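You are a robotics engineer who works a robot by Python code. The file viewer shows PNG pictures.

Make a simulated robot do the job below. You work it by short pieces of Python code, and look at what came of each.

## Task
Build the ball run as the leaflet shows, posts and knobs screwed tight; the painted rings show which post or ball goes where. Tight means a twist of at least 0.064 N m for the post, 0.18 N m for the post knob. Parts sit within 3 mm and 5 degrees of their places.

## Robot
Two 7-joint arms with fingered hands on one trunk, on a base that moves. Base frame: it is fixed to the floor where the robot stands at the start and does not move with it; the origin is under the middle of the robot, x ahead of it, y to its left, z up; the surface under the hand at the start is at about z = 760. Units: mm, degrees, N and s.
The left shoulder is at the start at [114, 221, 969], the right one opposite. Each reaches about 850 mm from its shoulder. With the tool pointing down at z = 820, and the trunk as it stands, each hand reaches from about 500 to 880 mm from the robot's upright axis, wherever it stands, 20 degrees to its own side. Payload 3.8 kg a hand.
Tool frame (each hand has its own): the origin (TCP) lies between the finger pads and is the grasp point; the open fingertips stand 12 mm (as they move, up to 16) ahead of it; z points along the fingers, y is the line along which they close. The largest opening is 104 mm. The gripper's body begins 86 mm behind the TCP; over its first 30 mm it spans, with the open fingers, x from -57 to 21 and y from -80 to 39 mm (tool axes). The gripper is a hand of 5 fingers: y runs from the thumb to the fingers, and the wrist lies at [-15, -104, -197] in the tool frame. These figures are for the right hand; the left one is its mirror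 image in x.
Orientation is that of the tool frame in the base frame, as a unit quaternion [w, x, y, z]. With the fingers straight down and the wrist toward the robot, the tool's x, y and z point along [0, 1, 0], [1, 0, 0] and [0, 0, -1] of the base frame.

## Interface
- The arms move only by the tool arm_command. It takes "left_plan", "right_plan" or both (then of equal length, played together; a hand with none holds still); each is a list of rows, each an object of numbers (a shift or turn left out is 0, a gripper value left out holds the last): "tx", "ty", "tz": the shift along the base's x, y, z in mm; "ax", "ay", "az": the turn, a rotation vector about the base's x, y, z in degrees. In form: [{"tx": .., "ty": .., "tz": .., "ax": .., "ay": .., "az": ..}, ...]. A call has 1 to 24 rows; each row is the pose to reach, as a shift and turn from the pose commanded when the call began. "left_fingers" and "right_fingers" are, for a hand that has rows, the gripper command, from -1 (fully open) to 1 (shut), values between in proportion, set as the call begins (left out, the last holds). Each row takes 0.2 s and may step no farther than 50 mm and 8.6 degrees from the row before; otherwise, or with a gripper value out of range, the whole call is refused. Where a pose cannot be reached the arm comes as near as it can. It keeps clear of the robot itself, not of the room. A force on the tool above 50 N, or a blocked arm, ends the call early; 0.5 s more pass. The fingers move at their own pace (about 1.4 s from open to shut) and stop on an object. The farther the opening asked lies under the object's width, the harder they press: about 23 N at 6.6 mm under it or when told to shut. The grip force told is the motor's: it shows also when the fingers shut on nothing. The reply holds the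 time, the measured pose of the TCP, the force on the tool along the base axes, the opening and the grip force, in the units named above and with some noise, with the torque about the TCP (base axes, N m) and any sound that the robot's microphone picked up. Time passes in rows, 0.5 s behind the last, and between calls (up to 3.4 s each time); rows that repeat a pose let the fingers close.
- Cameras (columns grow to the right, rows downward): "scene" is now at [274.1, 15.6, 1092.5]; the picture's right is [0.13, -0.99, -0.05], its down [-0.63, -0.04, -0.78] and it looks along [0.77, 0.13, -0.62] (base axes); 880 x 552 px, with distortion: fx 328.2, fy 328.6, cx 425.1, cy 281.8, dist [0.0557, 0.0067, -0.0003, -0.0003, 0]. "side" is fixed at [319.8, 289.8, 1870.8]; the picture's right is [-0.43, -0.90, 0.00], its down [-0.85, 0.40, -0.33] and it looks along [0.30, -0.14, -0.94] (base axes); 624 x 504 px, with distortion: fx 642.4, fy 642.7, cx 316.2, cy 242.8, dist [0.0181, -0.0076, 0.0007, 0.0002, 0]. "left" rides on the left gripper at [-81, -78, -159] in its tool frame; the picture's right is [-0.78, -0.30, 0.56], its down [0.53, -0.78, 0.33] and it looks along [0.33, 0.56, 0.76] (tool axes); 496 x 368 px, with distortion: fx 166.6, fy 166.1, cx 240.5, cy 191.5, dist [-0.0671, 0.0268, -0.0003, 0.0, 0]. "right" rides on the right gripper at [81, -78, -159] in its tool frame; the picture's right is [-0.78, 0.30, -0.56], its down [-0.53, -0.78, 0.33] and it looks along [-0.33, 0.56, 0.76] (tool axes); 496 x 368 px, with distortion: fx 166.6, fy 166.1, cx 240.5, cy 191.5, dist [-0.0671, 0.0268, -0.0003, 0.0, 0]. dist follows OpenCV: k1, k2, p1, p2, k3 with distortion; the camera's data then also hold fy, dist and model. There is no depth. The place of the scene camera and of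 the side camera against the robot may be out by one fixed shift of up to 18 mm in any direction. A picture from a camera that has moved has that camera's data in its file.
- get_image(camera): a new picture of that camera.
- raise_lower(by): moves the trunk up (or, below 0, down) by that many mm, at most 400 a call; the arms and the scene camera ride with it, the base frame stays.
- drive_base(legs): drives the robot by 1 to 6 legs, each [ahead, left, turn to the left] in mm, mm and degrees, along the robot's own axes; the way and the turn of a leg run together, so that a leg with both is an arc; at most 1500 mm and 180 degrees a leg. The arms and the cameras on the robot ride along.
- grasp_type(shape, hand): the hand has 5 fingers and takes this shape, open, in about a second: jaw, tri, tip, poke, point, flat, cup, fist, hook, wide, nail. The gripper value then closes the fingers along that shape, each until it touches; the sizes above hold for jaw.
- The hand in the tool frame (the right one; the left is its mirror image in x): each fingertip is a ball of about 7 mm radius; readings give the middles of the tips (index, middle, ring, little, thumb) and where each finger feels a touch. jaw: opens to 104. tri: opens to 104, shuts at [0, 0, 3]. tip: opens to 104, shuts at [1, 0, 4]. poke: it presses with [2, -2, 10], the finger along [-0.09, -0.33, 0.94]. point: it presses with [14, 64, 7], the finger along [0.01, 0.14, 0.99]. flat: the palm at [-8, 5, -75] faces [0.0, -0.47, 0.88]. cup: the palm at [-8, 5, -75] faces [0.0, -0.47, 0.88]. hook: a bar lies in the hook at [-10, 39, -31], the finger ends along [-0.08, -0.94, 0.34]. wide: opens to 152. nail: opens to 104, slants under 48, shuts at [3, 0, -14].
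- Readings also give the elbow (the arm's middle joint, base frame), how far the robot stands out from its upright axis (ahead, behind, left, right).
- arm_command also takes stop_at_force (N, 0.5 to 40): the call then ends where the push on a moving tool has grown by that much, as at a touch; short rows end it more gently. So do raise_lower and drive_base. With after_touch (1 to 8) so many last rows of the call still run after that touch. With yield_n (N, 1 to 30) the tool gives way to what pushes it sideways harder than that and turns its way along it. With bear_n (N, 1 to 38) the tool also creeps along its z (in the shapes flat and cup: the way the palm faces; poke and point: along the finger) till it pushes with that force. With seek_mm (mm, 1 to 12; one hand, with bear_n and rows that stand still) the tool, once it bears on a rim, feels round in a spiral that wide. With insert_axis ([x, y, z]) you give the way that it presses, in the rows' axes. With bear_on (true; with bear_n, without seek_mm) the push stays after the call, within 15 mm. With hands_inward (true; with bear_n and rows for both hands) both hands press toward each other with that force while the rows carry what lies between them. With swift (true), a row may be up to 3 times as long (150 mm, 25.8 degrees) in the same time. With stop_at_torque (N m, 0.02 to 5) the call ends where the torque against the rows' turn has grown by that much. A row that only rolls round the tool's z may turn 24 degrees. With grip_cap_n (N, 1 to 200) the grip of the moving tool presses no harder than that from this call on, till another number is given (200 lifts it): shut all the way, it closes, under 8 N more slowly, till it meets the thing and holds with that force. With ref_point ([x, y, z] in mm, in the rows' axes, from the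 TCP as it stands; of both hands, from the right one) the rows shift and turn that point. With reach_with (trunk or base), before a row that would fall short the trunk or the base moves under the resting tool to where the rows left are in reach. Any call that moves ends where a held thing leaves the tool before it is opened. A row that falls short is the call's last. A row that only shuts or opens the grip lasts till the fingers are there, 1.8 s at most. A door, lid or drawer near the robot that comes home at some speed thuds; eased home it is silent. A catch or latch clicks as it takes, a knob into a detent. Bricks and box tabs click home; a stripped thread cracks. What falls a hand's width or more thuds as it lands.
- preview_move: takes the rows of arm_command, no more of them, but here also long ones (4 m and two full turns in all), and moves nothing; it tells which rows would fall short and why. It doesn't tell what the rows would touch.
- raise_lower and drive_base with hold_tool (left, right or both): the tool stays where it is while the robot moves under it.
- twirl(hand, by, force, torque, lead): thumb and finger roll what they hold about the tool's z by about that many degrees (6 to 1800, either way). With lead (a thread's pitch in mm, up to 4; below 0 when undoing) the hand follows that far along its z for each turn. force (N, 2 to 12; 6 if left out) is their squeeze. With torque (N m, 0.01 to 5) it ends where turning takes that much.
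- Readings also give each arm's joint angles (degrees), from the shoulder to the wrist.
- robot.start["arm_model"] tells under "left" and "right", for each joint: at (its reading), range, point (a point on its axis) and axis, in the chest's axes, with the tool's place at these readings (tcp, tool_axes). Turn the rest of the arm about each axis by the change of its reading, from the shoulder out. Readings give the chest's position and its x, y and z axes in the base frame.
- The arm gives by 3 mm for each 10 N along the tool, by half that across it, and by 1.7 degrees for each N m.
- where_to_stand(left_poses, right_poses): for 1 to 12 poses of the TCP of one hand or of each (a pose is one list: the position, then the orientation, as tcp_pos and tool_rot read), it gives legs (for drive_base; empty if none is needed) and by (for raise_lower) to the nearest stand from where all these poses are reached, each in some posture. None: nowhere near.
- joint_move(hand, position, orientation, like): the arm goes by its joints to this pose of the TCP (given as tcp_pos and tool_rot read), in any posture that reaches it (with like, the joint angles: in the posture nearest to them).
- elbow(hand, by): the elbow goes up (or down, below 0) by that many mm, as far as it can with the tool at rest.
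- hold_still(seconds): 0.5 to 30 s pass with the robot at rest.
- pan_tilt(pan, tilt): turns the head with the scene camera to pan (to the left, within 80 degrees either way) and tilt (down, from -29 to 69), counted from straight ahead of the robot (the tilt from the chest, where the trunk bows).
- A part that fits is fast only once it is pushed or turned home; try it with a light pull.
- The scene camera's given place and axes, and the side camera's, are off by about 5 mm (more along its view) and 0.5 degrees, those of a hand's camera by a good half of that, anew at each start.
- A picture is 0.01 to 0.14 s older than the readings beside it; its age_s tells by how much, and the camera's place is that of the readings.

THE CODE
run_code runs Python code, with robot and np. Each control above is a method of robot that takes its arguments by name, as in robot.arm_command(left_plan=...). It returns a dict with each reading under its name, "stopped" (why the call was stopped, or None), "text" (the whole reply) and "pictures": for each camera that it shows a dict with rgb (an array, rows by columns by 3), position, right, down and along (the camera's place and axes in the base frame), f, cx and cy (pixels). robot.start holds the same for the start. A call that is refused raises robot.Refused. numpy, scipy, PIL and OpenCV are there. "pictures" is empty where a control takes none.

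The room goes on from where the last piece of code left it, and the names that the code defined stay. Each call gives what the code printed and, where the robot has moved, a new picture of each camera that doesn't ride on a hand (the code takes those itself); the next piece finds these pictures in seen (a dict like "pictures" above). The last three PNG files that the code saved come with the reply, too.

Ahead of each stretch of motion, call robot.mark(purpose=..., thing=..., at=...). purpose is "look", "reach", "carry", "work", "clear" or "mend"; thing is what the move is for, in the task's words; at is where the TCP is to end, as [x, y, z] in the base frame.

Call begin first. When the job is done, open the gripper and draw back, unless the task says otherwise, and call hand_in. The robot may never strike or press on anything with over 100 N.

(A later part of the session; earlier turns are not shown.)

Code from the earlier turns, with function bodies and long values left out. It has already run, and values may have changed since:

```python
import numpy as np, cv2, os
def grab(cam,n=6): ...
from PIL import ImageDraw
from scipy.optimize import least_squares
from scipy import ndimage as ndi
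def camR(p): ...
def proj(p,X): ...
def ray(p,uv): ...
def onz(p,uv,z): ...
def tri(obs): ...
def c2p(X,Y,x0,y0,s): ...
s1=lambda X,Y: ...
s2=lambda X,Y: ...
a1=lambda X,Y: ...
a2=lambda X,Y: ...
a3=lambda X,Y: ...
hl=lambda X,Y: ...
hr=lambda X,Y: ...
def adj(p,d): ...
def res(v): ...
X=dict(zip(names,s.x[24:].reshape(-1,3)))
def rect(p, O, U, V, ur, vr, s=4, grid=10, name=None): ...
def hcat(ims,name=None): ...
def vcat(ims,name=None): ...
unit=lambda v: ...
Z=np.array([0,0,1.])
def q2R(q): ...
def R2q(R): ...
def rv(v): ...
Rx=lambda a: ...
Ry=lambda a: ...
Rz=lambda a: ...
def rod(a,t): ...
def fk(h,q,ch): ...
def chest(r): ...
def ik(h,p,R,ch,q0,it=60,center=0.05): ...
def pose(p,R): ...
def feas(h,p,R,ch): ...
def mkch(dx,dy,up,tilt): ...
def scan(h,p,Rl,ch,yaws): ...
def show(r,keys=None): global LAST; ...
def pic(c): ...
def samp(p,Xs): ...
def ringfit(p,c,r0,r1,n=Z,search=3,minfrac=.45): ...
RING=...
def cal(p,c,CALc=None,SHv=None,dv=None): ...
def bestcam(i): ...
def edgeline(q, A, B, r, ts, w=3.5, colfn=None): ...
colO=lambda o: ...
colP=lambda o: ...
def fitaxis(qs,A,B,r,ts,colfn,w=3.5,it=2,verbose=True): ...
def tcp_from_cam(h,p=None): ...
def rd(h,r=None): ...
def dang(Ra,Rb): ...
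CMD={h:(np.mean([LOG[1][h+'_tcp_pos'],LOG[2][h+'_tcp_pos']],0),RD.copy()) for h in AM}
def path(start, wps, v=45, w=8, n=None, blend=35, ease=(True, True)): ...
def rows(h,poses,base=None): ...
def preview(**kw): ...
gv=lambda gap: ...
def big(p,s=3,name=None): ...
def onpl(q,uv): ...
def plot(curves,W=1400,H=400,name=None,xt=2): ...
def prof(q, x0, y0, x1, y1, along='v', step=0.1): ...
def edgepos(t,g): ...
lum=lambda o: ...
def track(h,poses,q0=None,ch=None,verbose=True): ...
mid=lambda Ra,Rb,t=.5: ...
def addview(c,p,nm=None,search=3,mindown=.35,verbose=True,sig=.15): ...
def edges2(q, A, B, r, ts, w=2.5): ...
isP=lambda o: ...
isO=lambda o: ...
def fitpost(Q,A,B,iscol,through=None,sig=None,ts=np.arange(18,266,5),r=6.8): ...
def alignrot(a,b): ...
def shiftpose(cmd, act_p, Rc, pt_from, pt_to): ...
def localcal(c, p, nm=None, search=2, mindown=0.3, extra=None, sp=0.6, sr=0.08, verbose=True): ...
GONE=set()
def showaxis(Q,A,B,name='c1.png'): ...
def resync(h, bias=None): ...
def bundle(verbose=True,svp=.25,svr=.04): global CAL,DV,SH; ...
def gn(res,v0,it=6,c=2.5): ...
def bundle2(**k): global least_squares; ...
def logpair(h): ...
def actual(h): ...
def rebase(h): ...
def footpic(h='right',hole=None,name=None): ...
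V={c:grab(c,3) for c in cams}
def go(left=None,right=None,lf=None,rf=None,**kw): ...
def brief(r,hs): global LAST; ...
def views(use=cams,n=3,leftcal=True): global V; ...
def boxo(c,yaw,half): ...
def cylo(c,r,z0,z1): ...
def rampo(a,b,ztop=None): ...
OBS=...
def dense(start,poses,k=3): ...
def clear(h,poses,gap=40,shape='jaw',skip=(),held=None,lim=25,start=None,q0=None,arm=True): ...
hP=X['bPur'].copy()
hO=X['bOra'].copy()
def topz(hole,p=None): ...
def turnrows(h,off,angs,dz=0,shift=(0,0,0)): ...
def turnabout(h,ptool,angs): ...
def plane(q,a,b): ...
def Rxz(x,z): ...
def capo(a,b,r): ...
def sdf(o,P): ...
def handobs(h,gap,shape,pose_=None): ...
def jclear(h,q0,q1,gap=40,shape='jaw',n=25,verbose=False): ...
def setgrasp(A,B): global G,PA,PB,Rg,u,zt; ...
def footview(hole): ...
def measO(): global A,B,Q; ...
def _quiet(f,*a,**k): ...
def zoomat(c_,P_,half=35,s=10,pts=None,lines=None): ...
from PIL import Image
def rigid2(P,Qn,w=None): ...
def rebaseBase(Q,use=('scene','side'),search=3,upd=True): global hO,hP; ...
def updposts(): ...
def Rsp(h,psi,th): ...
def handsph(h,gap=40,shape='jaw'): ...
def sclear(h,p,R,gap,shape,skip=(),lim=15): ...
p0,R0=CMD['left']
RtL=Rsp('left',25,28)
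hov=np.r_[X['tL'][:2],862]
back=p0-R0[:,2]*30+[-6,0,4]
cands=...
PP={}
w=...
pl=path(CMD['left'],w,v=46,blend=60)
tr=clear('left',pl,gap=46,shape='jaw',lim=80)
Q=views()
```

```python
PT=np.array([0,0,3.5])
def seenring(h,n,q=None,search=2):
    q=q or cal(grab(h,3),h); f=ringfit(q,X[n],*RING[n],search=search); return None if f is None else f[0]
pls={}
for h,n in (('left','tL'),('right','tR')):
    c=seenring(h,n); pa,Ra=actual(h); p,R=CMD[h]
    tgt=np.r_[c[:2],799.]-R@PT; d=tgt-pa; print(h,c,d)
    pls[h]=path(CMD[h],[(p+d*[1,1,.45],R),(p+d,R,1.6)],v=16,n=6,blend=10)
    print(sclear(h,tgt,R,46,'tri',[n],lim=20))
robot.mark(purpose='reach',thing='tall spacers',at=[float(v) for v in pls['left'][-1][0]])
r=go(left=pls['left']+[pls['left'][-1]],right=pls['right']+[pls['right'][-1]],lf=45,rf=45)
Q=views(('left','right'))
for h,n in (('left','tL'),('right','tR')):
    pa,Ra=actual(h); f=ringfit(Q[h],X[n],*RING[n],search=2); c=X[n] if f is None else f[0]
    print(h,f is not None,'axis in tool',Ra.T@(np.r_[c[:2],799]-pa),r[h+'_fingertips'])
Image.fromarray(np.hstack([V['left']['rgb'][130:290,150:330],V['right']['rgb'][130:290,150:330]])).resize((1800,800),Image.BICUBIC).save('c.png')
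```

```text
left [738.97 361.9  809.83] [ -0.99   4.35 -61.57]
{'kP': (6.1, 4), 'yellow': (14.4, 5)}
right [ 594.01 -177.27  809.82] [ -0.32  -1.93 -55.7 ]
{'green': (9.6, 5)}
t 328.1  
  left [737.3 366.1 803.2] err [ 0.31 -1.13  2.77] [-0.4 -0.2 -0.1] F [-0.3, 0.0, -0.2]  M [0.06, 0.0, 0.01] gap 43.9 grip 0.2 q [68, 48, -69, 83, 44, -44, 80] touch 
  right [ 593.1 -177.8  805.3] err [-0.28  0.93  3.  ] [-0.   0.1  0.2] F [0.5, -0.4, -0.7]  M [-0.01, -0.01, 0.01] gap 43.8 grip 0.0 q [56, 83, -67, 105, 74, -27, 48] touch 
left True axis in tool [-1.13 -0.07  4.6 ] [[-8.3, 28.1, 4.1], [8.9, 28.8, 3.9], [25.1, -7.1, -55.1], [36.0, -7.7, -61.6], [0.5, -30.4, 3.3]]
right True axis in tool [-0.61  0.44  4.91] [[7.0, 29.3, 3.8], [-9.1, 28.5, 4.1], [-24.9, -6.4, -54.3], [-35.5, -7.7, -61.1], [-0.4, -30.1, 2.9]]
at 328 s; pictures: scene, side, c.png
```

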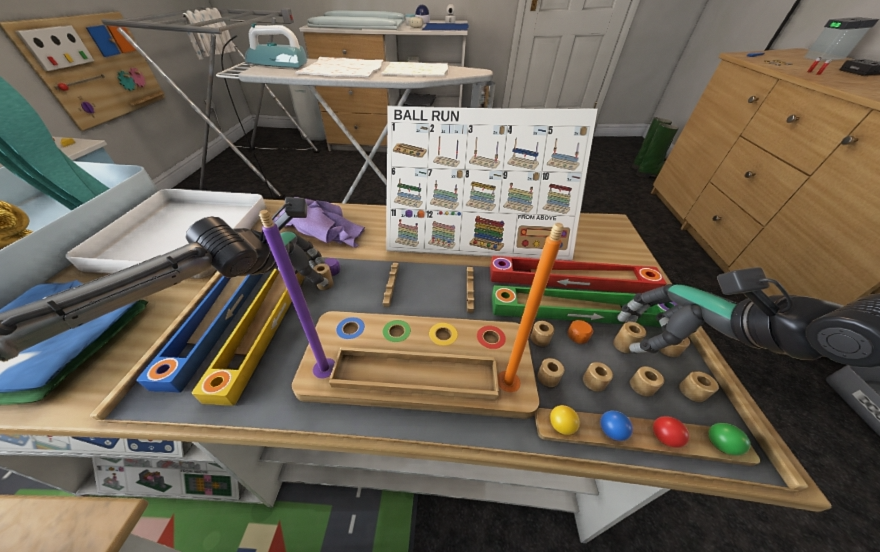

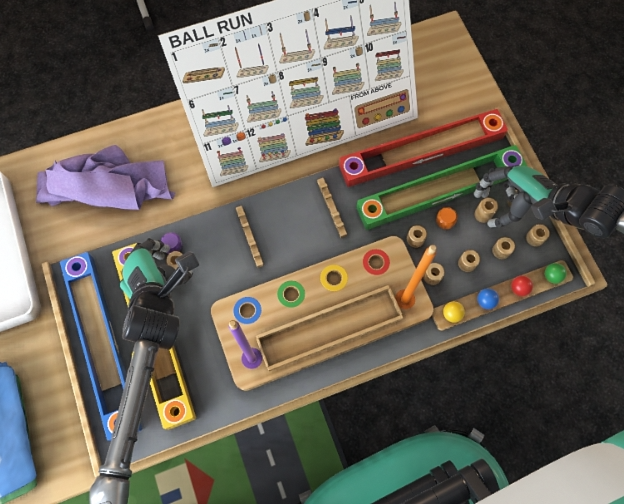

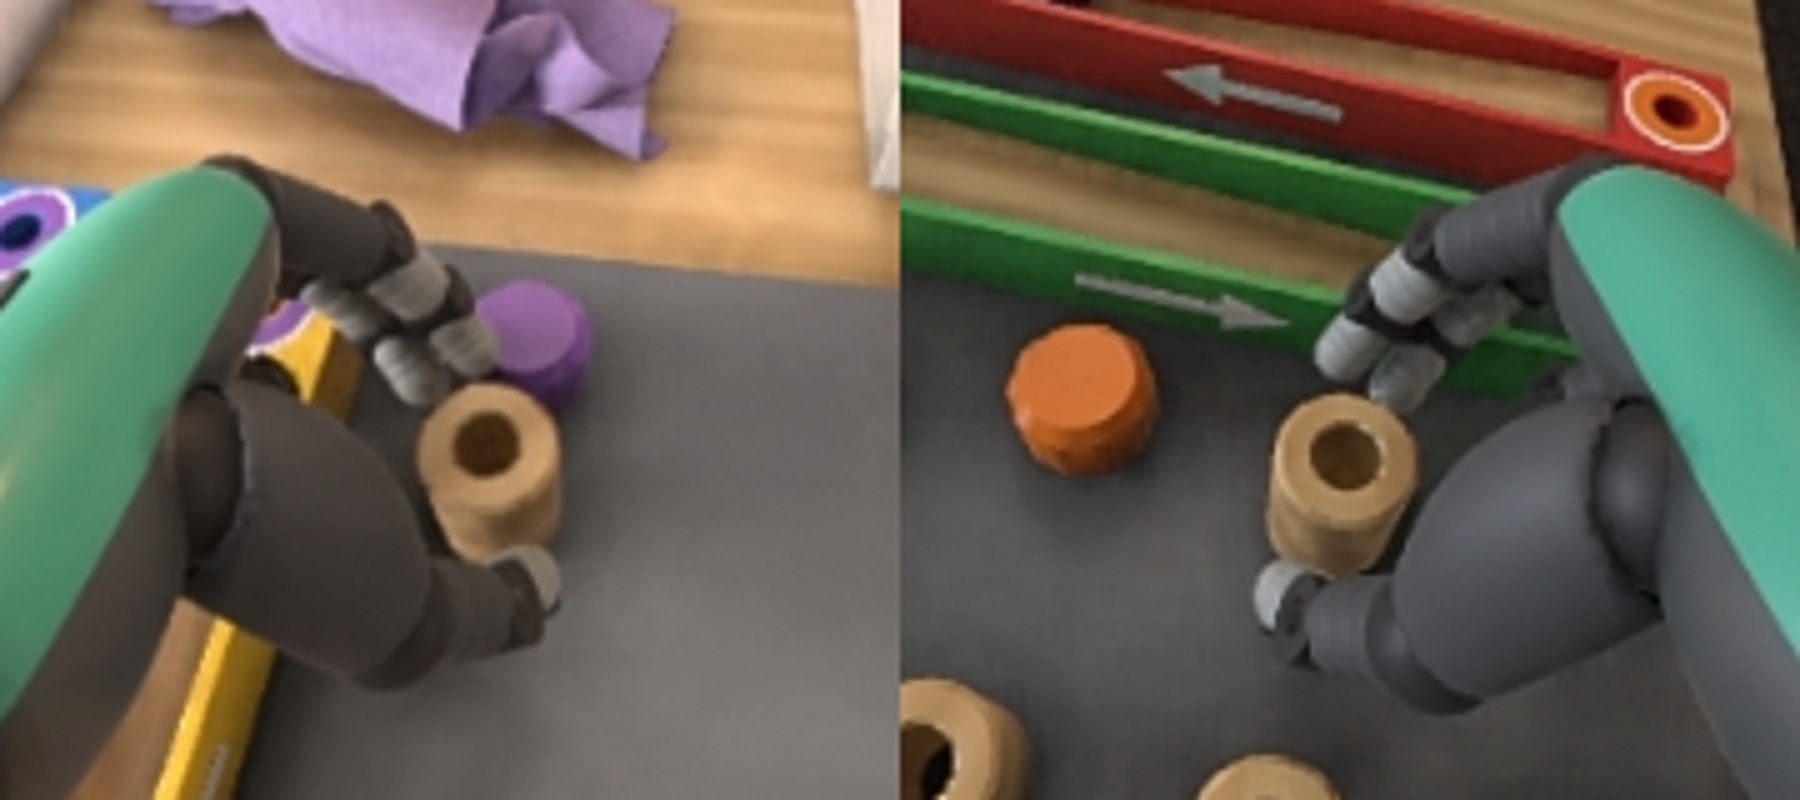

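```python
r=go(left=[CMD['left']]*3,right=[CMD['right']]*3,lf=26.5,rf=26.5)
Q=views()
for h,n in (('left','tL'),('right','tR')):
    pa,Ra=actual(h); f=ringfit(Q[h],X[n],*RING[n],search=2); c=X[n] if f is None else f[0]
    print(h,f is not None,(c-X[n]).round(2),'top in tool',Ra.T@(c-pa),r[h+'_fingertips'])
Image.fromarray(np.hstack([V['left']['rgb'][130:290,150:330],V['right']['rgb'][130:290,150:330]])).resize((1800,800),Image.BICUBIC).save('c.png')
GR={h:(V[h],actual(h)) for h in ('left','right')}
```

```text
t 329.8  
  left [737.2 366.3 803.3] err [ 0.21 -0.93  2.87] [-0.3 -0.2  0. ] F [-0.8, 0.0, 0.6] [-0.16, -0.1, 0.17] M [0.02, 0.0, -0.01] gap 25.7 grip 0.1 q [68, 48, -69, 83, 44, -44, 80] touch [[-8.8, 13.4, 4.6], None, None, None, [-0.9, -14.3, 4.0]]
  right [ 594.  -179.2  802.9] err [ 0.62 -0.47  0.6 ] [-0.   0.1  0.2] F [-0.5, 0.8, 2.1] [-0.24, 0.22, 0.62] M [-0.01, -0.02, -0.01] gap 26.9 grip 3.1 q [56, 83, -67, 105, 74, -27, 48] touch [[6.2, 14.0, 2.3], [-6.7, 14.6, 4.1], None, None, [-0.1, -14.0, 2.2]]
left True [1.7  1.11 0.  ] top in tool [-6.36  1.28 -4.62] [[-9.5, 19.8, 3.3], [8.8, 20.1, 4.0], [25.1, -7.1, -55.1], [37.3, -7.9, -60.9], [0.3, -21.8, 2.9]]
right True [ 1.46 -2.11  0.  ] top in tool [ 4.19  1.91 -5.67] [[8.9, 20.1, 3.3], [-9.1, 20.3, 4.0], [-24.6, -6.5, -62.4], [-35.8, -6.1, -67.7], [1.1, -19.8, 2.9]]
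at 330 s; pictures: scene, side, c.png
```

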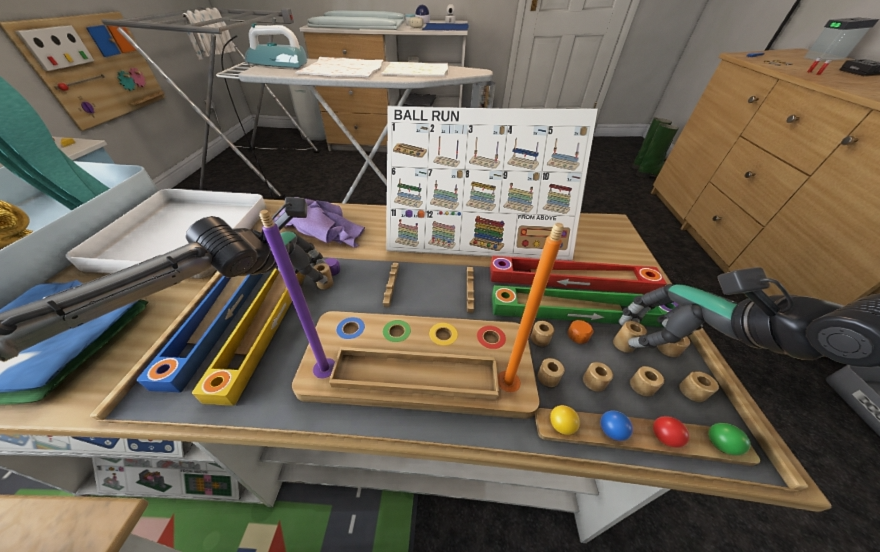

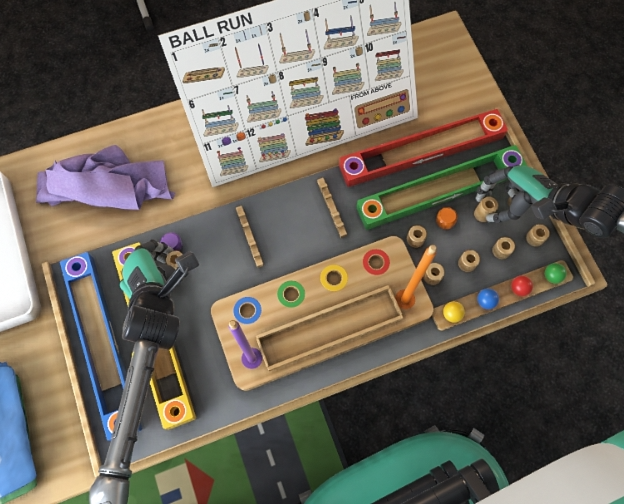

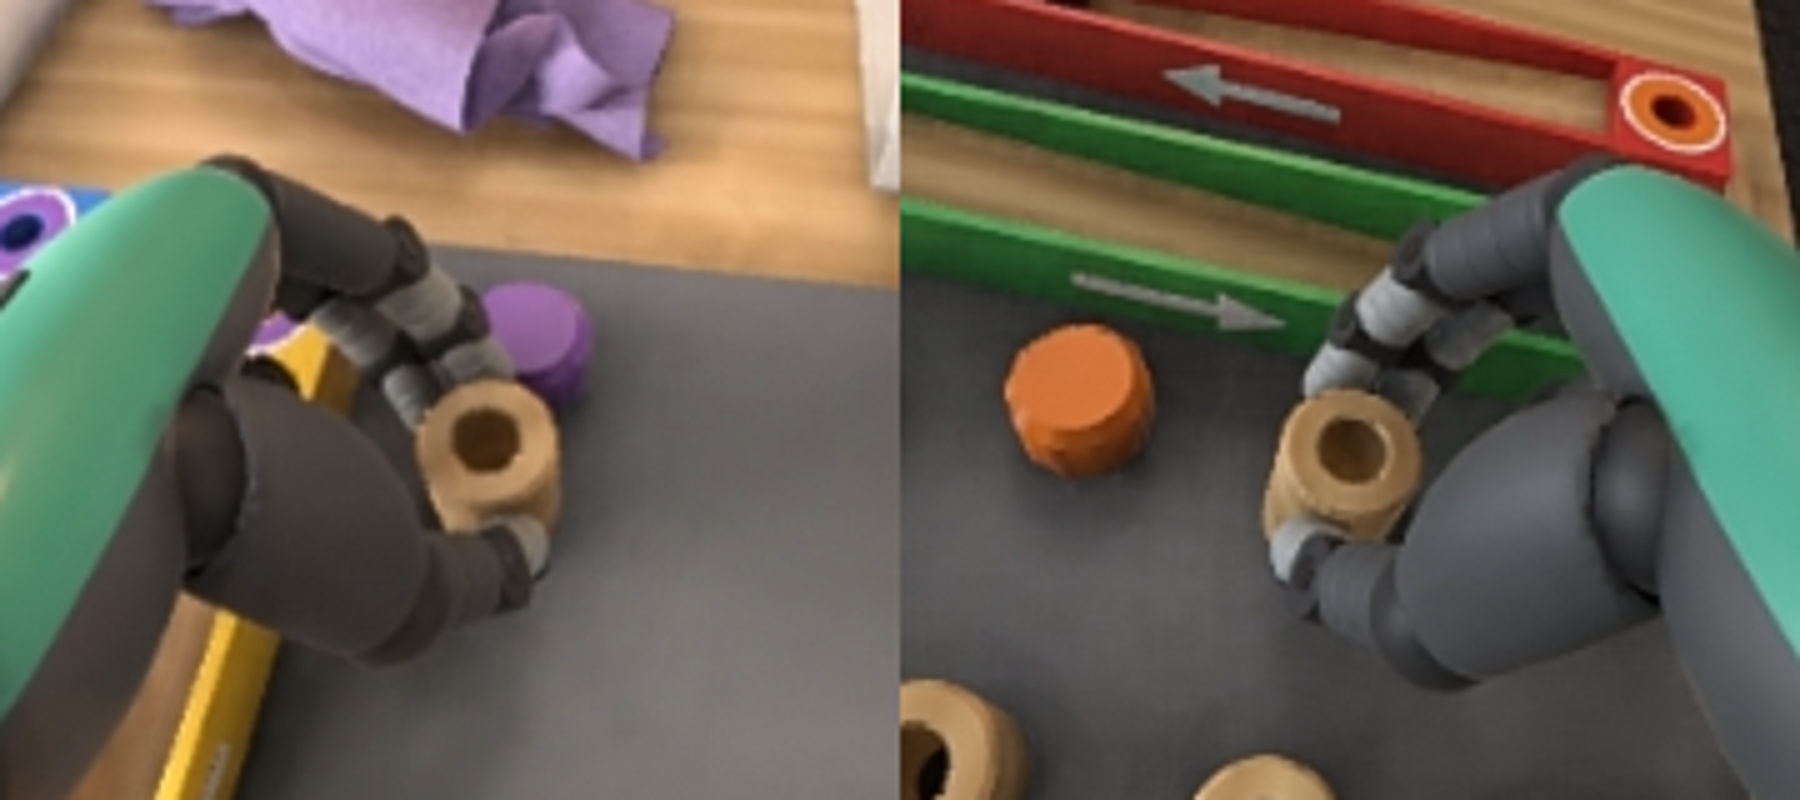

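```python
r=go(left=[CMD['left']]*2,right=[CMD['right']]*2,lf=22.8,rf=23.2)
Q=views()
for h,n in (('left','tL'),('right','tR')):
    pa,Ra=actual(h); f=ringfit(Q[h],X[n],*RING[n],search=3); c=X[n] if f is None else f[0]
    print(h,f is not None,(c-X[n]).round(2),'top in tool',Ra.T@(c-pa),r[h+'_fingertips'])
Image.fromarray(np.hstack([V['left']['rgb'][130:290,150:330],V['right']['rgb'][130:290,150:330]])).resize((1800,800),Image.BICUBIC).save('c.png')
```

```text
t 331.7  
  left [737.3 366.1 803.4] err [ 0.31 -1.13  2.97] [-0.2 -0.3 -0.1] F [0.5, 0.5, 0.2] [0.06, -0.11, -0.06] M [0.02, -0.01, 0.0] gap 25.7 grip 11.5 q [68, 48, -69, 83, 44, -44, 80] touch [[-8.5, 15.8, 3.0], [6.5, 14.8, 7.1], None, None, [-1.2, -13.0, 3.2]]
  right [ 592.6 -178.6  802.3] err [-0.78  0.13  0.  ] [-0.   0.1  0.2] F [-0.2, -0.4, 1.7] [-0.06, 0.29, 1.2] M [-0.01, -0.04, -0.01] gap 26.7 grip 8.6 q [56, 83, -67, 106, 74, -27, 48] touch [[5.3, 13.5, 2.3], [-8.0, 15.2, 3.9], None, None, [-0.4, -14.4, 1.8]]
left True [2.66 1.56 0.  ] top in tool [-6.06  2.24 -4.63] [[-8.3, 21.4, 4.8], [9.5, 19.4, 4.2], [24.7, -6.7, -61.1], [37.1, -6.9, -66.6], [0.0, -19.1, 3.3]]
right True [ 1.48 -1.13  0.  ] top in tool [ 4.18  1.61 -6.3 ] [[8.6, 19.5, 3.1], [-9.1, 20.3, 4.0], [-24.9, -3.1, -64.8], [-37.0, -5.2, -70.4], [0.6, -19.8, 2.0]]
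at 332 s; pictures: scene, side, c.png
```

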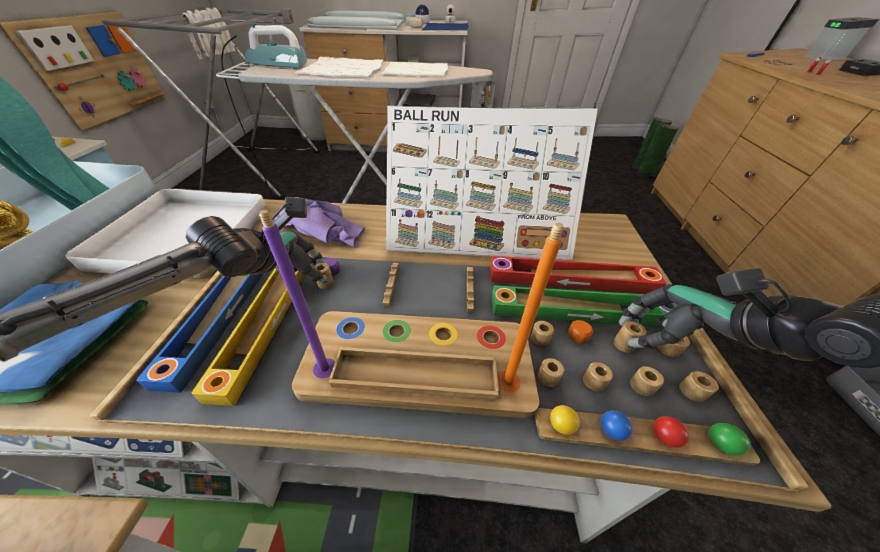

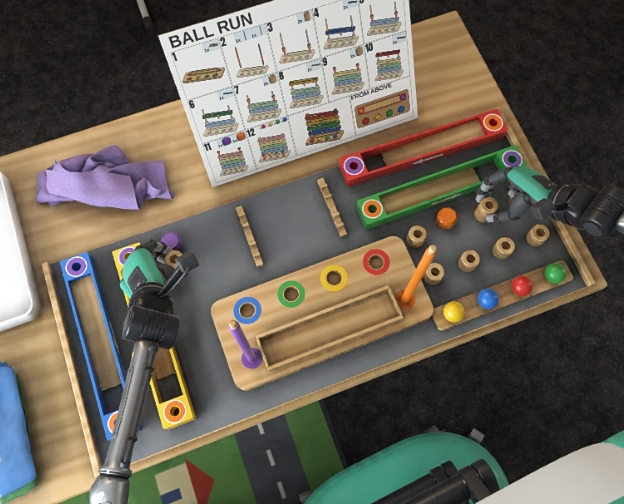

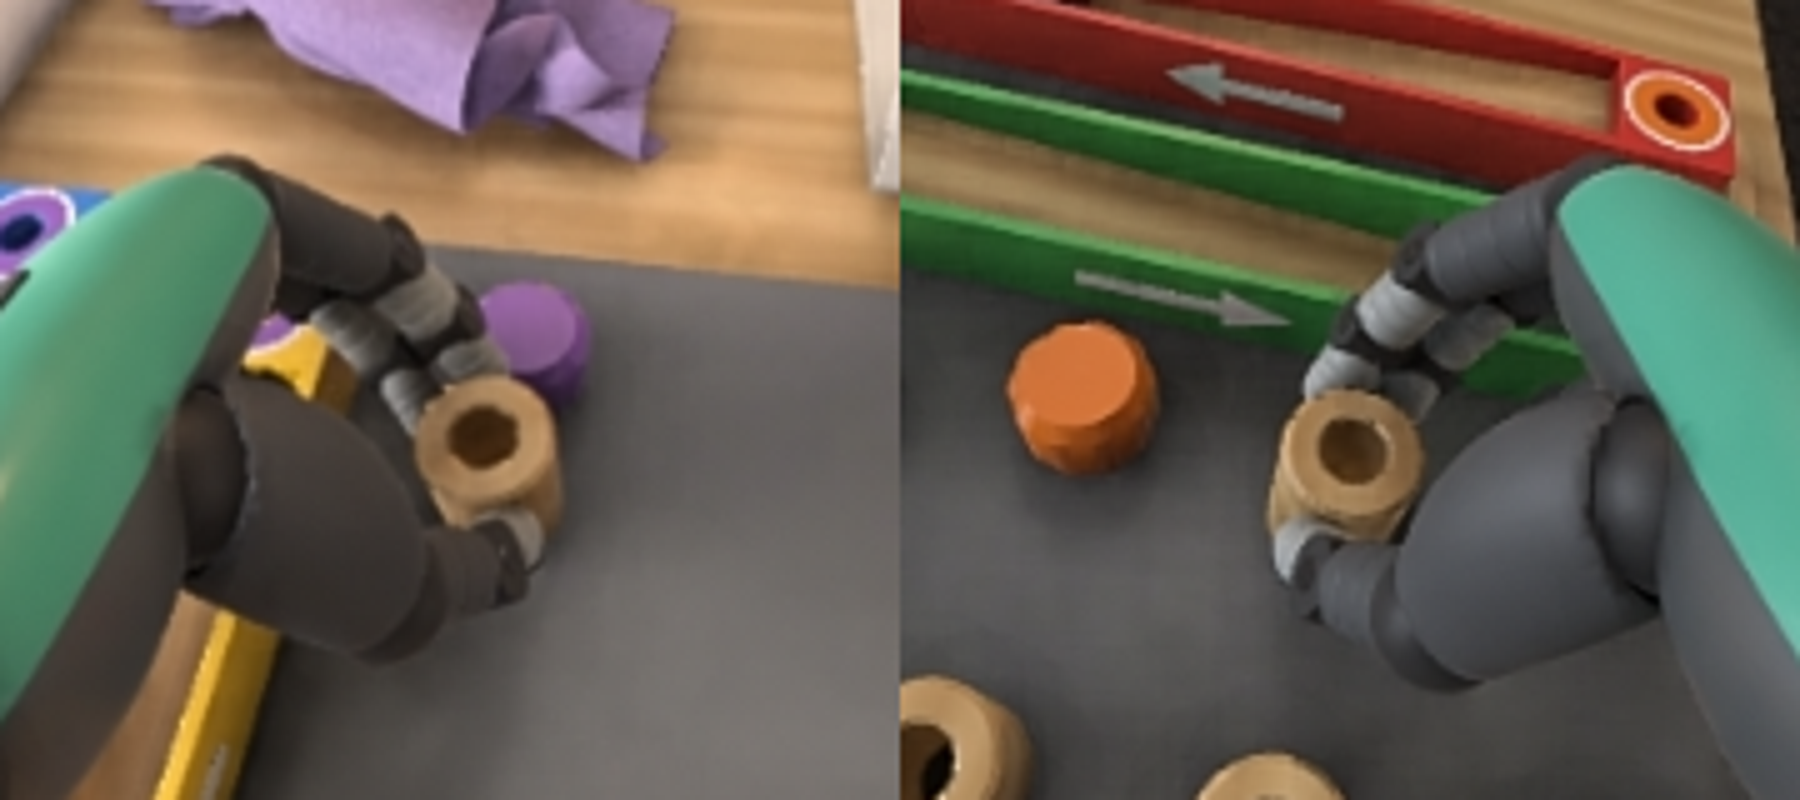

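```python
GONE|={'tL','tR'}
for n in ('tL','tR'): OBS.pop(n,None)
def spheld(R,hgt=44,top=10.5):
    up=R.T@Z; return np.array([np.r_[PT+up*t_,16] for t_ in (top-10,top-hgt+10)])
RP={'left':Rsp('left',-5,28),'right':Rsp('right',10,28)}
HO={'left':hP,'right':hO}; pls={}
for h in ('left','right'):
    p,R=CMD[h]; e=np.r_[HO[h][:2],1110.]-RP[h]@PT; dirv=unit((p-e)*[1,1,0])
    w=[(p+[0,0,45],R,1.5),(e+dirv*75+[0,0,-25],mid(R,RP[h],.8)),(e+dirv*22+[0,0,16],RP[h],1.3),(e,RP[h],2)]
    pls[h]=path(CMD[h],w,v=44,blend=30,n=14)
    clear(h,pls[h],gap=27,shape='tri',held=spheld(R),lim=40)
    print([np.linalg.norm(a[0]-b[0]).round() for a,b in zip([CMD[h]]+pls[h],pls[h])])
preview(**pls)
```

```text
clear left {'table': (-3.3, 0, 33), 'postP': (8.5, 13, 33), 'kP': (10.3, 0, 0), 'yellow': (15.9, 0, 5)} nS 34 ('ikerr 0.0', [91, 70, -51, 121, 93, -74, 56])
[np.float64(14.0), np.float64(26.0), np.float64(34.0), np.float64(38.0), np.float64(38.0), np.float64(38.0), np.float64(38.0), np.float64(38.0), np.float64(38.0), np.float64(33.0), np.float64(29.0), np.float64(24.0), np.float64(15.0), np.float64(8.0)]
clear right {'table': (-1.4, 0, 33), 'postO': (8.5, 13, 33), 'green': (17.5, 0, 5), 'sF': (25.3, 0, 9), 'sD': (28.4, 0, 23), 'kO': (37.7, 0, 33)} nS 34 ('ikerr 0.0', [89, 64, -47, 123, 91, -78, 59])
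[np.float64(14.0), np.float64(26.0), np.float64(35.0), np.float64(39.0), np.float64(39.0), np.float64(39.0), np.float64(39.0), np.float64(39.0), np.float64(39.0), np.float64(34.0), np.float64(30.0), np.float64(24.0), np.float64(15.0), np.float64(8.0)]
PREVIEW ['every row is in reach']
at 332 s; pictures: scene, side
```

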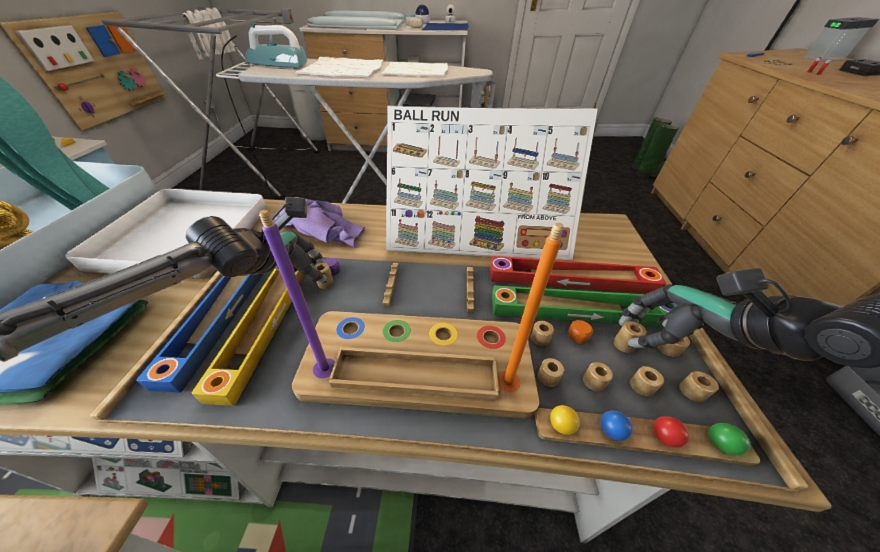

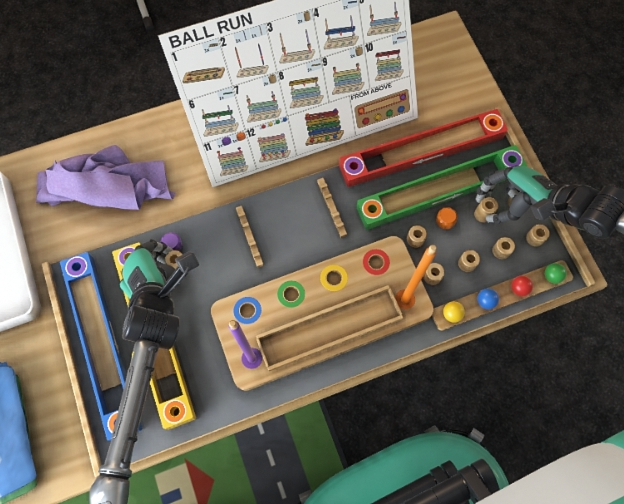

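```python
robot.mark(purpose='carry',thing='tall spacers',at=[float(v) for v in pls['right'][-1][0]])
r=go(left=pls['left']+[pls['left'][-1]],right=pls['right']+[pls['right'][-1]])
Q=views(n=4)
def zc(q,c,half=45,s=8,grid=0):
    # view square to the line of sight, centred on c, with up as near to Z as can be
    v=unit(c-q['position']); U=unit(np.cross(v,Z)); W=np.cross(U,v)
    return rect(q,c,U,W,(-half,half),(-half,half),s,grid)
ims=[]
for h in ('left','right'):
    c=np.r_[HO[h][:2],1085.]
    ims.append(hcat([zc(Q[k],c,45,6) for k in ('scene','side',h)]))
    print(h,'act-cmd',(actual(h)[0]-CMD[h][0]).round(2),dang(actual(h)[1],CMD[h][1]).round(2))
vcat(ims,'a.png')
```

```text
t 336.0  
  left [ 531.5  311.3 1116. ] err [ 0.13 -1.06  2.91] [ 0.1 -0.1  0.3] F [-0.1, 0.0, -0.5]  M [-0.04, 0.01, 0.02] gap 24.4 grip 5.2 q [91, 70, -50, 120, 92, -75, 57] touch [[-7.9, 15.5, 3.1], [5.6, 13.1, 4.3], None, None, [-0.7, -12.8, 2.8]]
  right [ 510.6   31.1 1113.7] err [-0.38 -0.03  0.61] [0.  0.1 0.1] F [-0.2, 0.0, -0.3]  M [0.01, 0.01, 0.01] gap 24.4 grip 4.5 q [90, 64, -47, 123, 91, -78, 59] touch [[5.7, 14.4, 4.2], [-6.8, 14.3, 4.7], None, None, [-1.5, -14.3, 3.1]]
left act-cmd [-0.24 -1.02  2.44] [0.03 0.08 0.43]
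right act-cmd [ 0.33 -1.    0.64] [-0.13 -0.09  0.17]
at 336 s; pictures: scene, side, a.png
```

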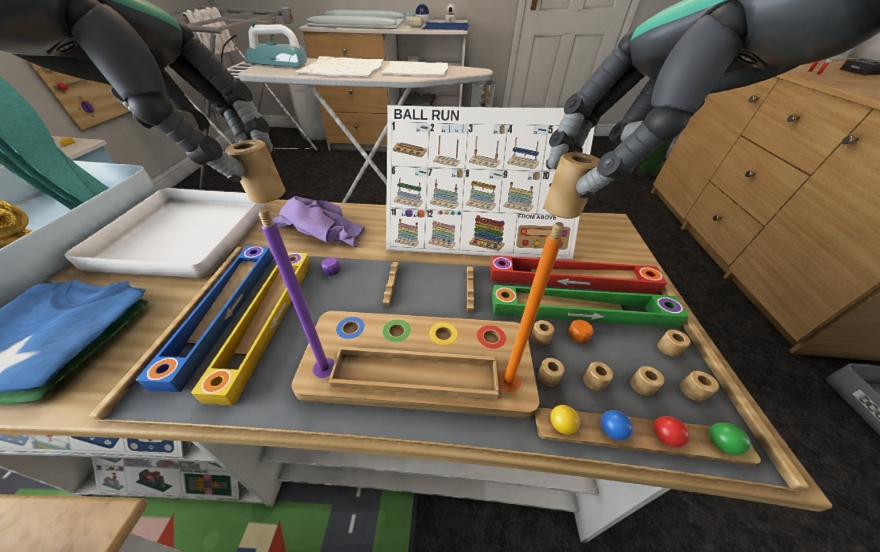

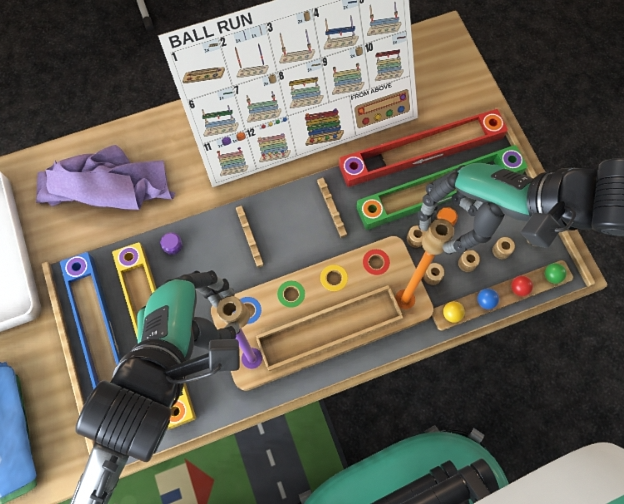

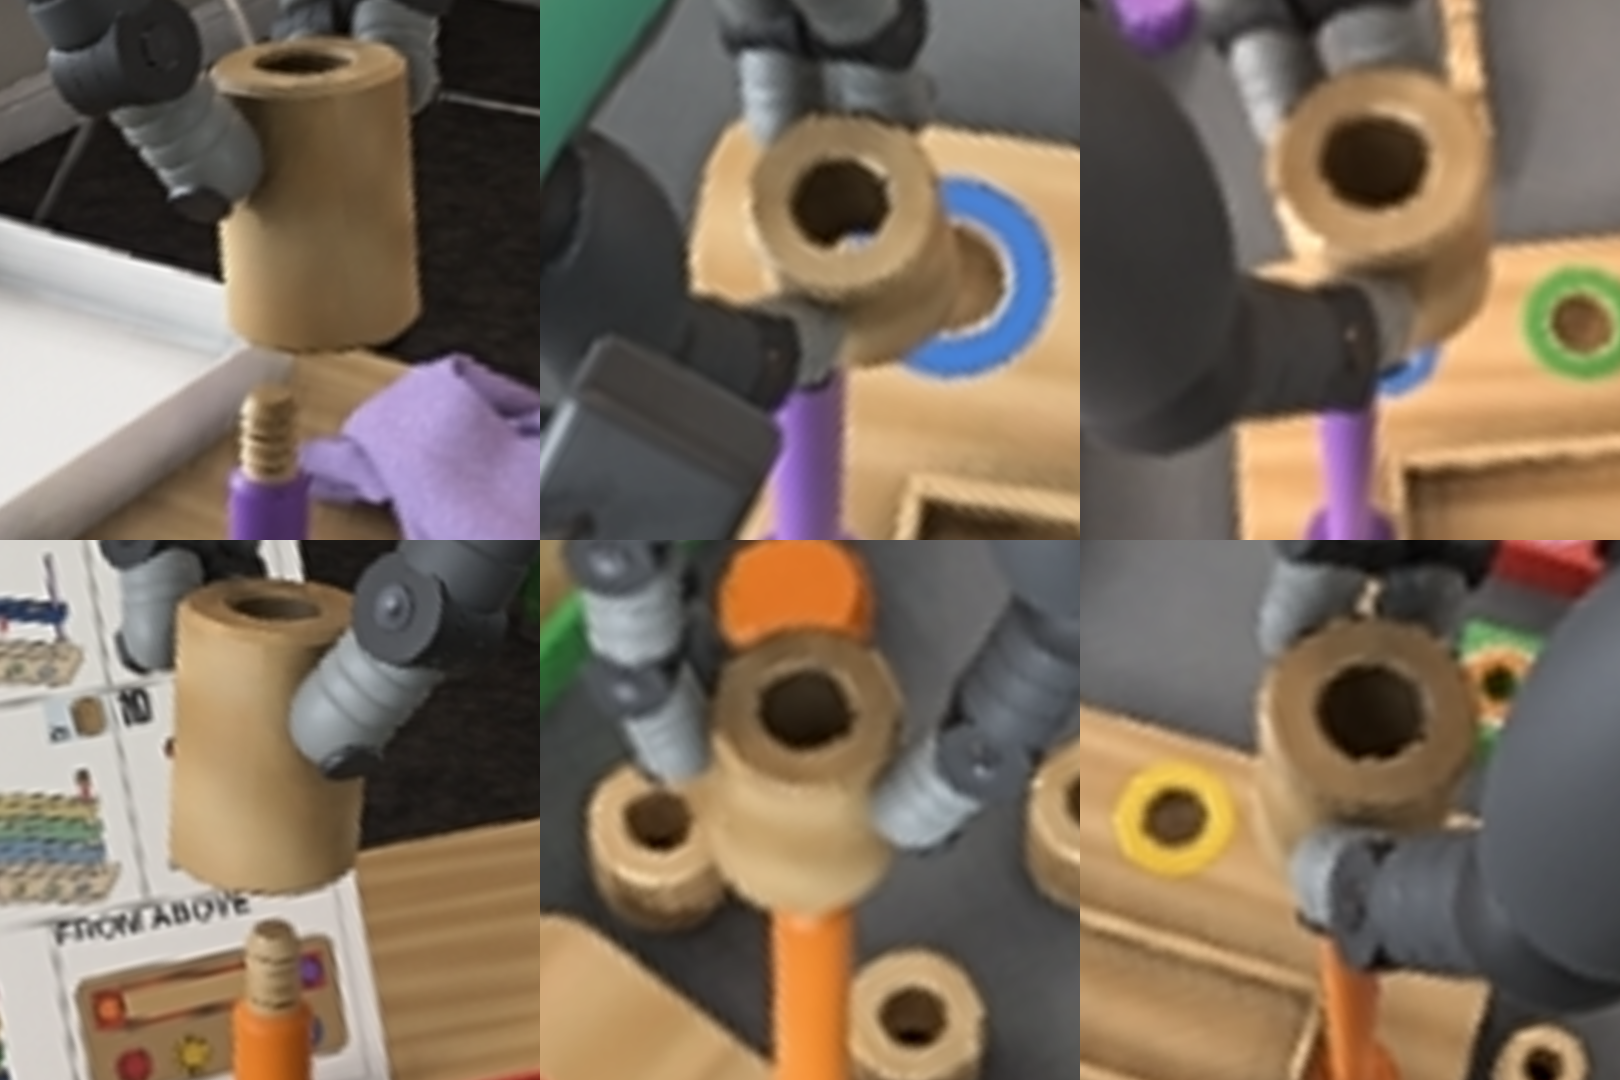

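```python
def iswood(c):
    c=np.asarray(c,float); return (c[...,0]>45)&((c[...,0]-c[...,2])/(c[...,0]+1)>.2)&(c[...,1]/(c[...,0]+1)>.62)&(c[...,1]/(c[...,0]+1)<.93)
def cyledges(q,T,u,H,Ro=16,Rh=7.9,ch=.6):
    # model edge points (3D), outward normals square to the line of sight, kind
    out=[]; v=unit(T-u*H/2-q['position']); n=unit(np.cross(u,v)); f=np.cross(n,u)   # f: away from the camera
    for t_ in np.arange(3,H-2,2.5):
        for s in (-1,1): out.append((T-u*t_+s*n*Ro,s*n,0))
    def circ(c,r,angs,kind,sg=1):
        for a in np.radians(angs):
            d=np.cos(a)*f+np.sin(a)*n; tg=-np.sin(a)*f+np.cos(a)*n; p=c+r*d; vv=unit(p-q['position']); m=unit(np.cross(tg,vv))
            if m@d<0: m=-m
            out.append((p,sg*m,kind))
    if v@u<0:
        circ(T-u*ch*.5,Ro-ch*.5,np.arange(-75,76,10),1); circ(T-u*(H-ch*.5),Ro-ch*.5,np.arange(110,251,10),2)
        if v@u<-.3: circ(T-u*.3,Rh,np.arange(0,360,15),3,-1)
    return out
def findedges(q,E,w,test=iswood,gmin=1.2):
    ss=np.arange(-w-3,w+1.51,.1); res=[]
    for p,m,k in E:
        tg=unit(np.cross(m,p-q['position']))
        o,ok=samp(q,p+ss[None,:,None]*m+np.array([-.8,0,.8])[:,None,None]*tg)
        if not ok.all(): res.append(None); continue
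        o=o.mean(0); g=np.linalg.norm(ndi.gaussian_filter1d(o,3,axis=0,order=1),axis=1)
        kk=np.where(np.abs(ss)<w)[0]; j=kk[(g[kk]*np.exp(-.5*(ss[kk]/w)**2)).argmax()]
        if g[j]<gmin or j in (kk[0],kk[-1]) or not (g[j]>=g[j-3] and g[j]>=g[j+3]) or not test(o[max(j-20,0)]): res.append(None); continue
        k2=np.arange(j-8,j+9); wt=np.clip(g[k2]-.6*g[j],0,None); res.append(p+m*(ss[k2]*wt).sum()/wt.sum())
    return res
def fitspacer(Q,T,u,H,Ro=15.9,ws=(5,4,3,2,1.5,1.2),name=None,prior=None):
    T=np.array(T,float);u=unit(u); rad=np.zeros(2)
    for w in ws:
        ob=[]
        for c,q in Q.items():
            E=cyledges(q,T,u,H,Ro); F=findedges(q,E,w)
            ob+=[(c,e[0],e[1],e[2],f) for e,f in zip(E,F) if f is not None]
        P=np.array([o[1] for o in ob]);M=np.array([o[2] for o in ob]);K=np.array([o[3] for o in ob]);d=np.array([(o[4]-o[1])@o[2] for o in ob])
        C=T-u*H/2; e1=unit(np.cross(u,[0,1,0]));e2=np.cross(u,e1)
        J=np.c_[M,(np.cross(e1,P-C)*M).sum(1)/20,(np.cross(e2,P-C)*M).sum(1)/20,(K<3),(K==3)]
        f=least_squares(lambda x:np.r_[J@x-d,x[:5]*.02,x[5:]*2],np.zeros(7),loss='cauchy',f_scale=max(.25,w/4)); x=f.x
        u=unit(u+np.cross(e1*x[3]+e2*x[4],u)/20); T=C+x[:3]+u*H/2
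    rs=J@x-d; print('  n',{c:(sum(o[0]==c for o in ob),round(float(np.median(np.abs([r_ for r_,o in zip(rs,ob) if o[0]==c] or [0]))),2)) for c in Q},'dr',x[5:].round(2),'top',T.round(2),'lean',np.degrees(u[:2]).round(1))
    if name is not None:
        ims=[]
        for c,q in Q.items():
            cc=T-u*H/2; im=zc(q,cc,35,7); dr=ImageDraw.Draw(im); v=unit(cc-q['position']); U=unit(np.cross(v,Z)); W=np.cross(U,v)
            def px(p):
                dd=p-q['position']; pp=q['position']+dd*((cc-q['position'])@v)/(dd@v)-cc; return (pp@U+35)*7,(35-pp@W)*7
            for e in cyledges(q,T,u,H,Ro): a,b=px(e[0]); dr.ellipse([a-1,b-1,a+1,b+1],fill=(0,255,0))
            for o in ob:
                if o[0]==c: a,b=px(o[4]); dr.ellipse([a-1,b-1,a+1,b+1],fill=(255,0,0))
            ims.append(im)
        name.append(hcat(ims))
    return T,u
SP={};ims=[]
for h in ('left','right'):
    pa,Ra=actual(h); q3={k:Q[k] for k in ('scene','side',h)}
    T0=pa+Ra@PT+Z*10
    SP[h]=fitspacer(q3,T0+([2,-3,0] if h=='left' else [0,0,0]),Z,44,name=ims)
    A,B=fitpost(q3,HO[h]+0,HO[h]+[0,0,258],isP if h=='left' else isO,through=(HO[h],.5))
    T,u=SP[h]; print(h,'bottom-post',(T-u*44-B).round(2),'top-post',(T-B).round(2),'in tool',(Ra.T@(T-pa)).round(1),(Ra.T@u).round(3))
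vcat(ims,'a.png')
```

```text
n {'scene': (66, 0.21), 'side': (42, 0.17), 'left': (34, 0.14)} dr [0.15 0.15] top [ 533.98  306.52 1121.33] lean [0.7 6.6]
  scene 44 t 23.0 253.0 res [-0.25 -0.03  0.25] r 6.84
  side 23 t 18.0 193.0 res [-0.25  0.06  0.28] r 6.78
  left 26 t 23.0 198.0 res [-0.29 -0.14  0.08] r 6.71
  sd [0.47 0.37 0.95 0.51] A [531.28 311.16 787.85] B [ 530.74  311.05 1045.85] lean [-0.12 -0.02]
left bottom-post [ 2.67 -9.59 31.77] top-post [ 3.24 -4.53 75.47] in tool [-6.8  3.2 -3. ] [-0.36  0.   -0.93]
  n {'scene': (68, 0.14), 'side': (39, 0.1), 'right': (53, 0.2)} dr [0.03 0.42] top [ 513.33   30.49 1119.94] lean [ 2.3 -4.2]
  scene 42 t 18.0 248.0 res [-0.03  0.04  0.13] r 6.93
  side 31 t 18.0 243.0 res [-0.33 -0.1   0.05] r 6.93
  right 15 t 88.0 178.0 res [-0.26  0.04  0.18] r 7.1
  sd [0.44 0.31 0.58 0.36] A [510.72  32.69 787.84] B [ 510.41   32.3  1045.84] lean [-0.07 -0.09]
right bottom-post [ 1.17  1.4  30.26] top-post [ 2.92 -1.81 74.11] in tool [ 2.8  2.1 -5.5] [ 0.4   0.03 -0.92]
at 336 s; pictures: a.png
```

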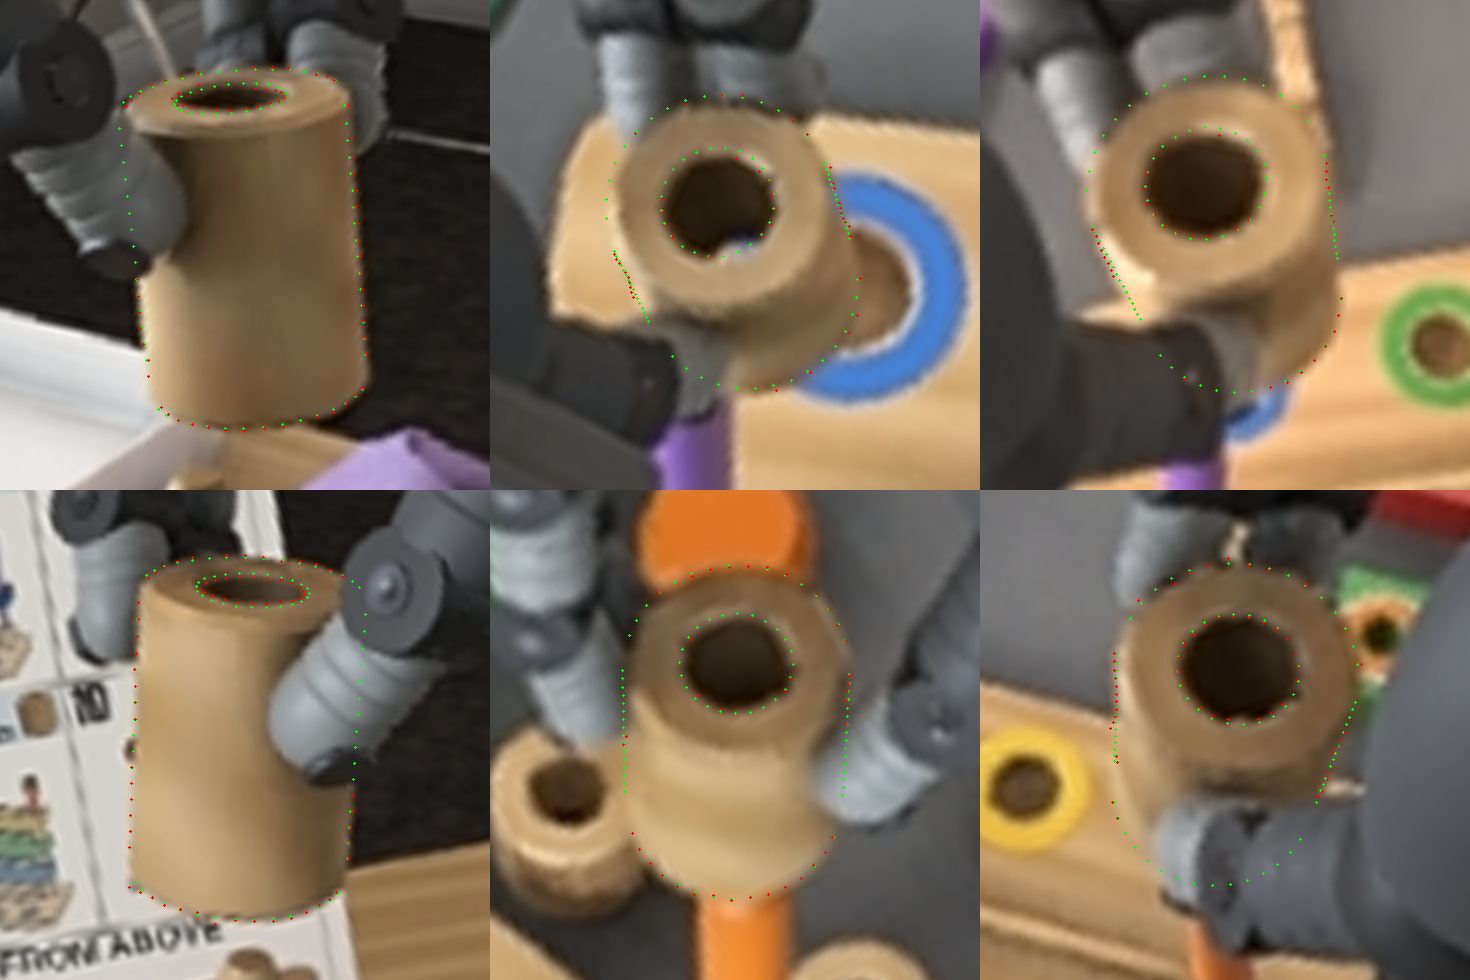

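```python
def alignsp(h,T,u,H,xy,zb,frac=1):
    pa,Ra=actual(h); ax=np.cross(u,Z); Rc=rv(np.degrees(unit(ax)*np.arcsin(np.linalg.norm(ax)))*frac)
    return shiftpose(CMD[h],pa,Rc,T-u*H,np.r_[xy[:2],zb])
BT={'left':np.array([530.9,311.0]),'right':np.array([510.5,32.4])}
pls={}
for h in ('left','right'):
    T,u=SP[h]; a=alignsp(h,T,u,44,BT[h],1069); b=(a[0]-[0,0,44],a[1]); p,R=CMD[h]
    print(h,a[0]-p,dang(a[1],R))
    pls[h]=[(p+(a[0]-p)*np.array([t_,t_,t_**1.5]),mid(R,a[1],t_)) for t_ in (.25,.55,.85,1)]+[(a[0]-[0,0,z_],a[1]) for z_ in np.r_[2,5,np.arange(9,44.1,5)]]
    print(len(pls[h]),(a[1].T@Z).round(3))
robot.mark(purpose='carry',thing='tall spacers onto the posts',at=[float(v) for v in pls['right'][-1][0]])
r=go(left=pls['left']+[pls['left'][-1]]*2,right=pls['right']+[pls['right'][-1]]*2,stop_at_force=3)
Q=views(n=3); ims=[]
for h in ('left','right'):
    c=np.r_[HO[h][:2],1050.]
    ims.append(hcat([zc(Q[k],c,45,6) for k in ('scene','side',h)]))
vcat(ims,'a.png')
```

```text
left [-3.01  5.11 -7.77] [ 6.6  -0.75 -0.  ]
14 [-0.36  0.   -0.93]
right [-2.58  1.46 -6.98] [-4.19 -2.28 -0.  ]
14 [ 0.4   0.03 -0.92]
t 339.7  
  left [ 528.9  316.5 1064. ] err [ 0.54 -0.97  2.68] [-0.   0.1  0.1] F [-0.3, -1.6, -0.4] [0.49, 0.41, -0.36] M [0.03, 0.02, 0.02] gap 22.9 grip 4.2 q [87, 72, -53, 126, 85, -73, 57] touch [[-8.0, 16.8, 4.7], [6.5, 13.2, 5.2], None, None, [-1.2, -12.8, 4.2]]
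  right [ 508.    32.7 1064.8] err [-0.39  0.11  2.69] [-0.2  0.1  0. ] F [0.1, 0.1, -0.4] [0.24, -0.1, -0.3] M [0.01, 0.0, 0.01] gap 24.3 grip 5.7 q [85, 66, -50, 129, 84, -74, 59] touch [[6.0, 14.2, 1.5], [-8.6, 15.2, 3.7], None, None, [-1.2, -14.3, 2.7]]
at 340 s; pictures: scene, side, a.png
```

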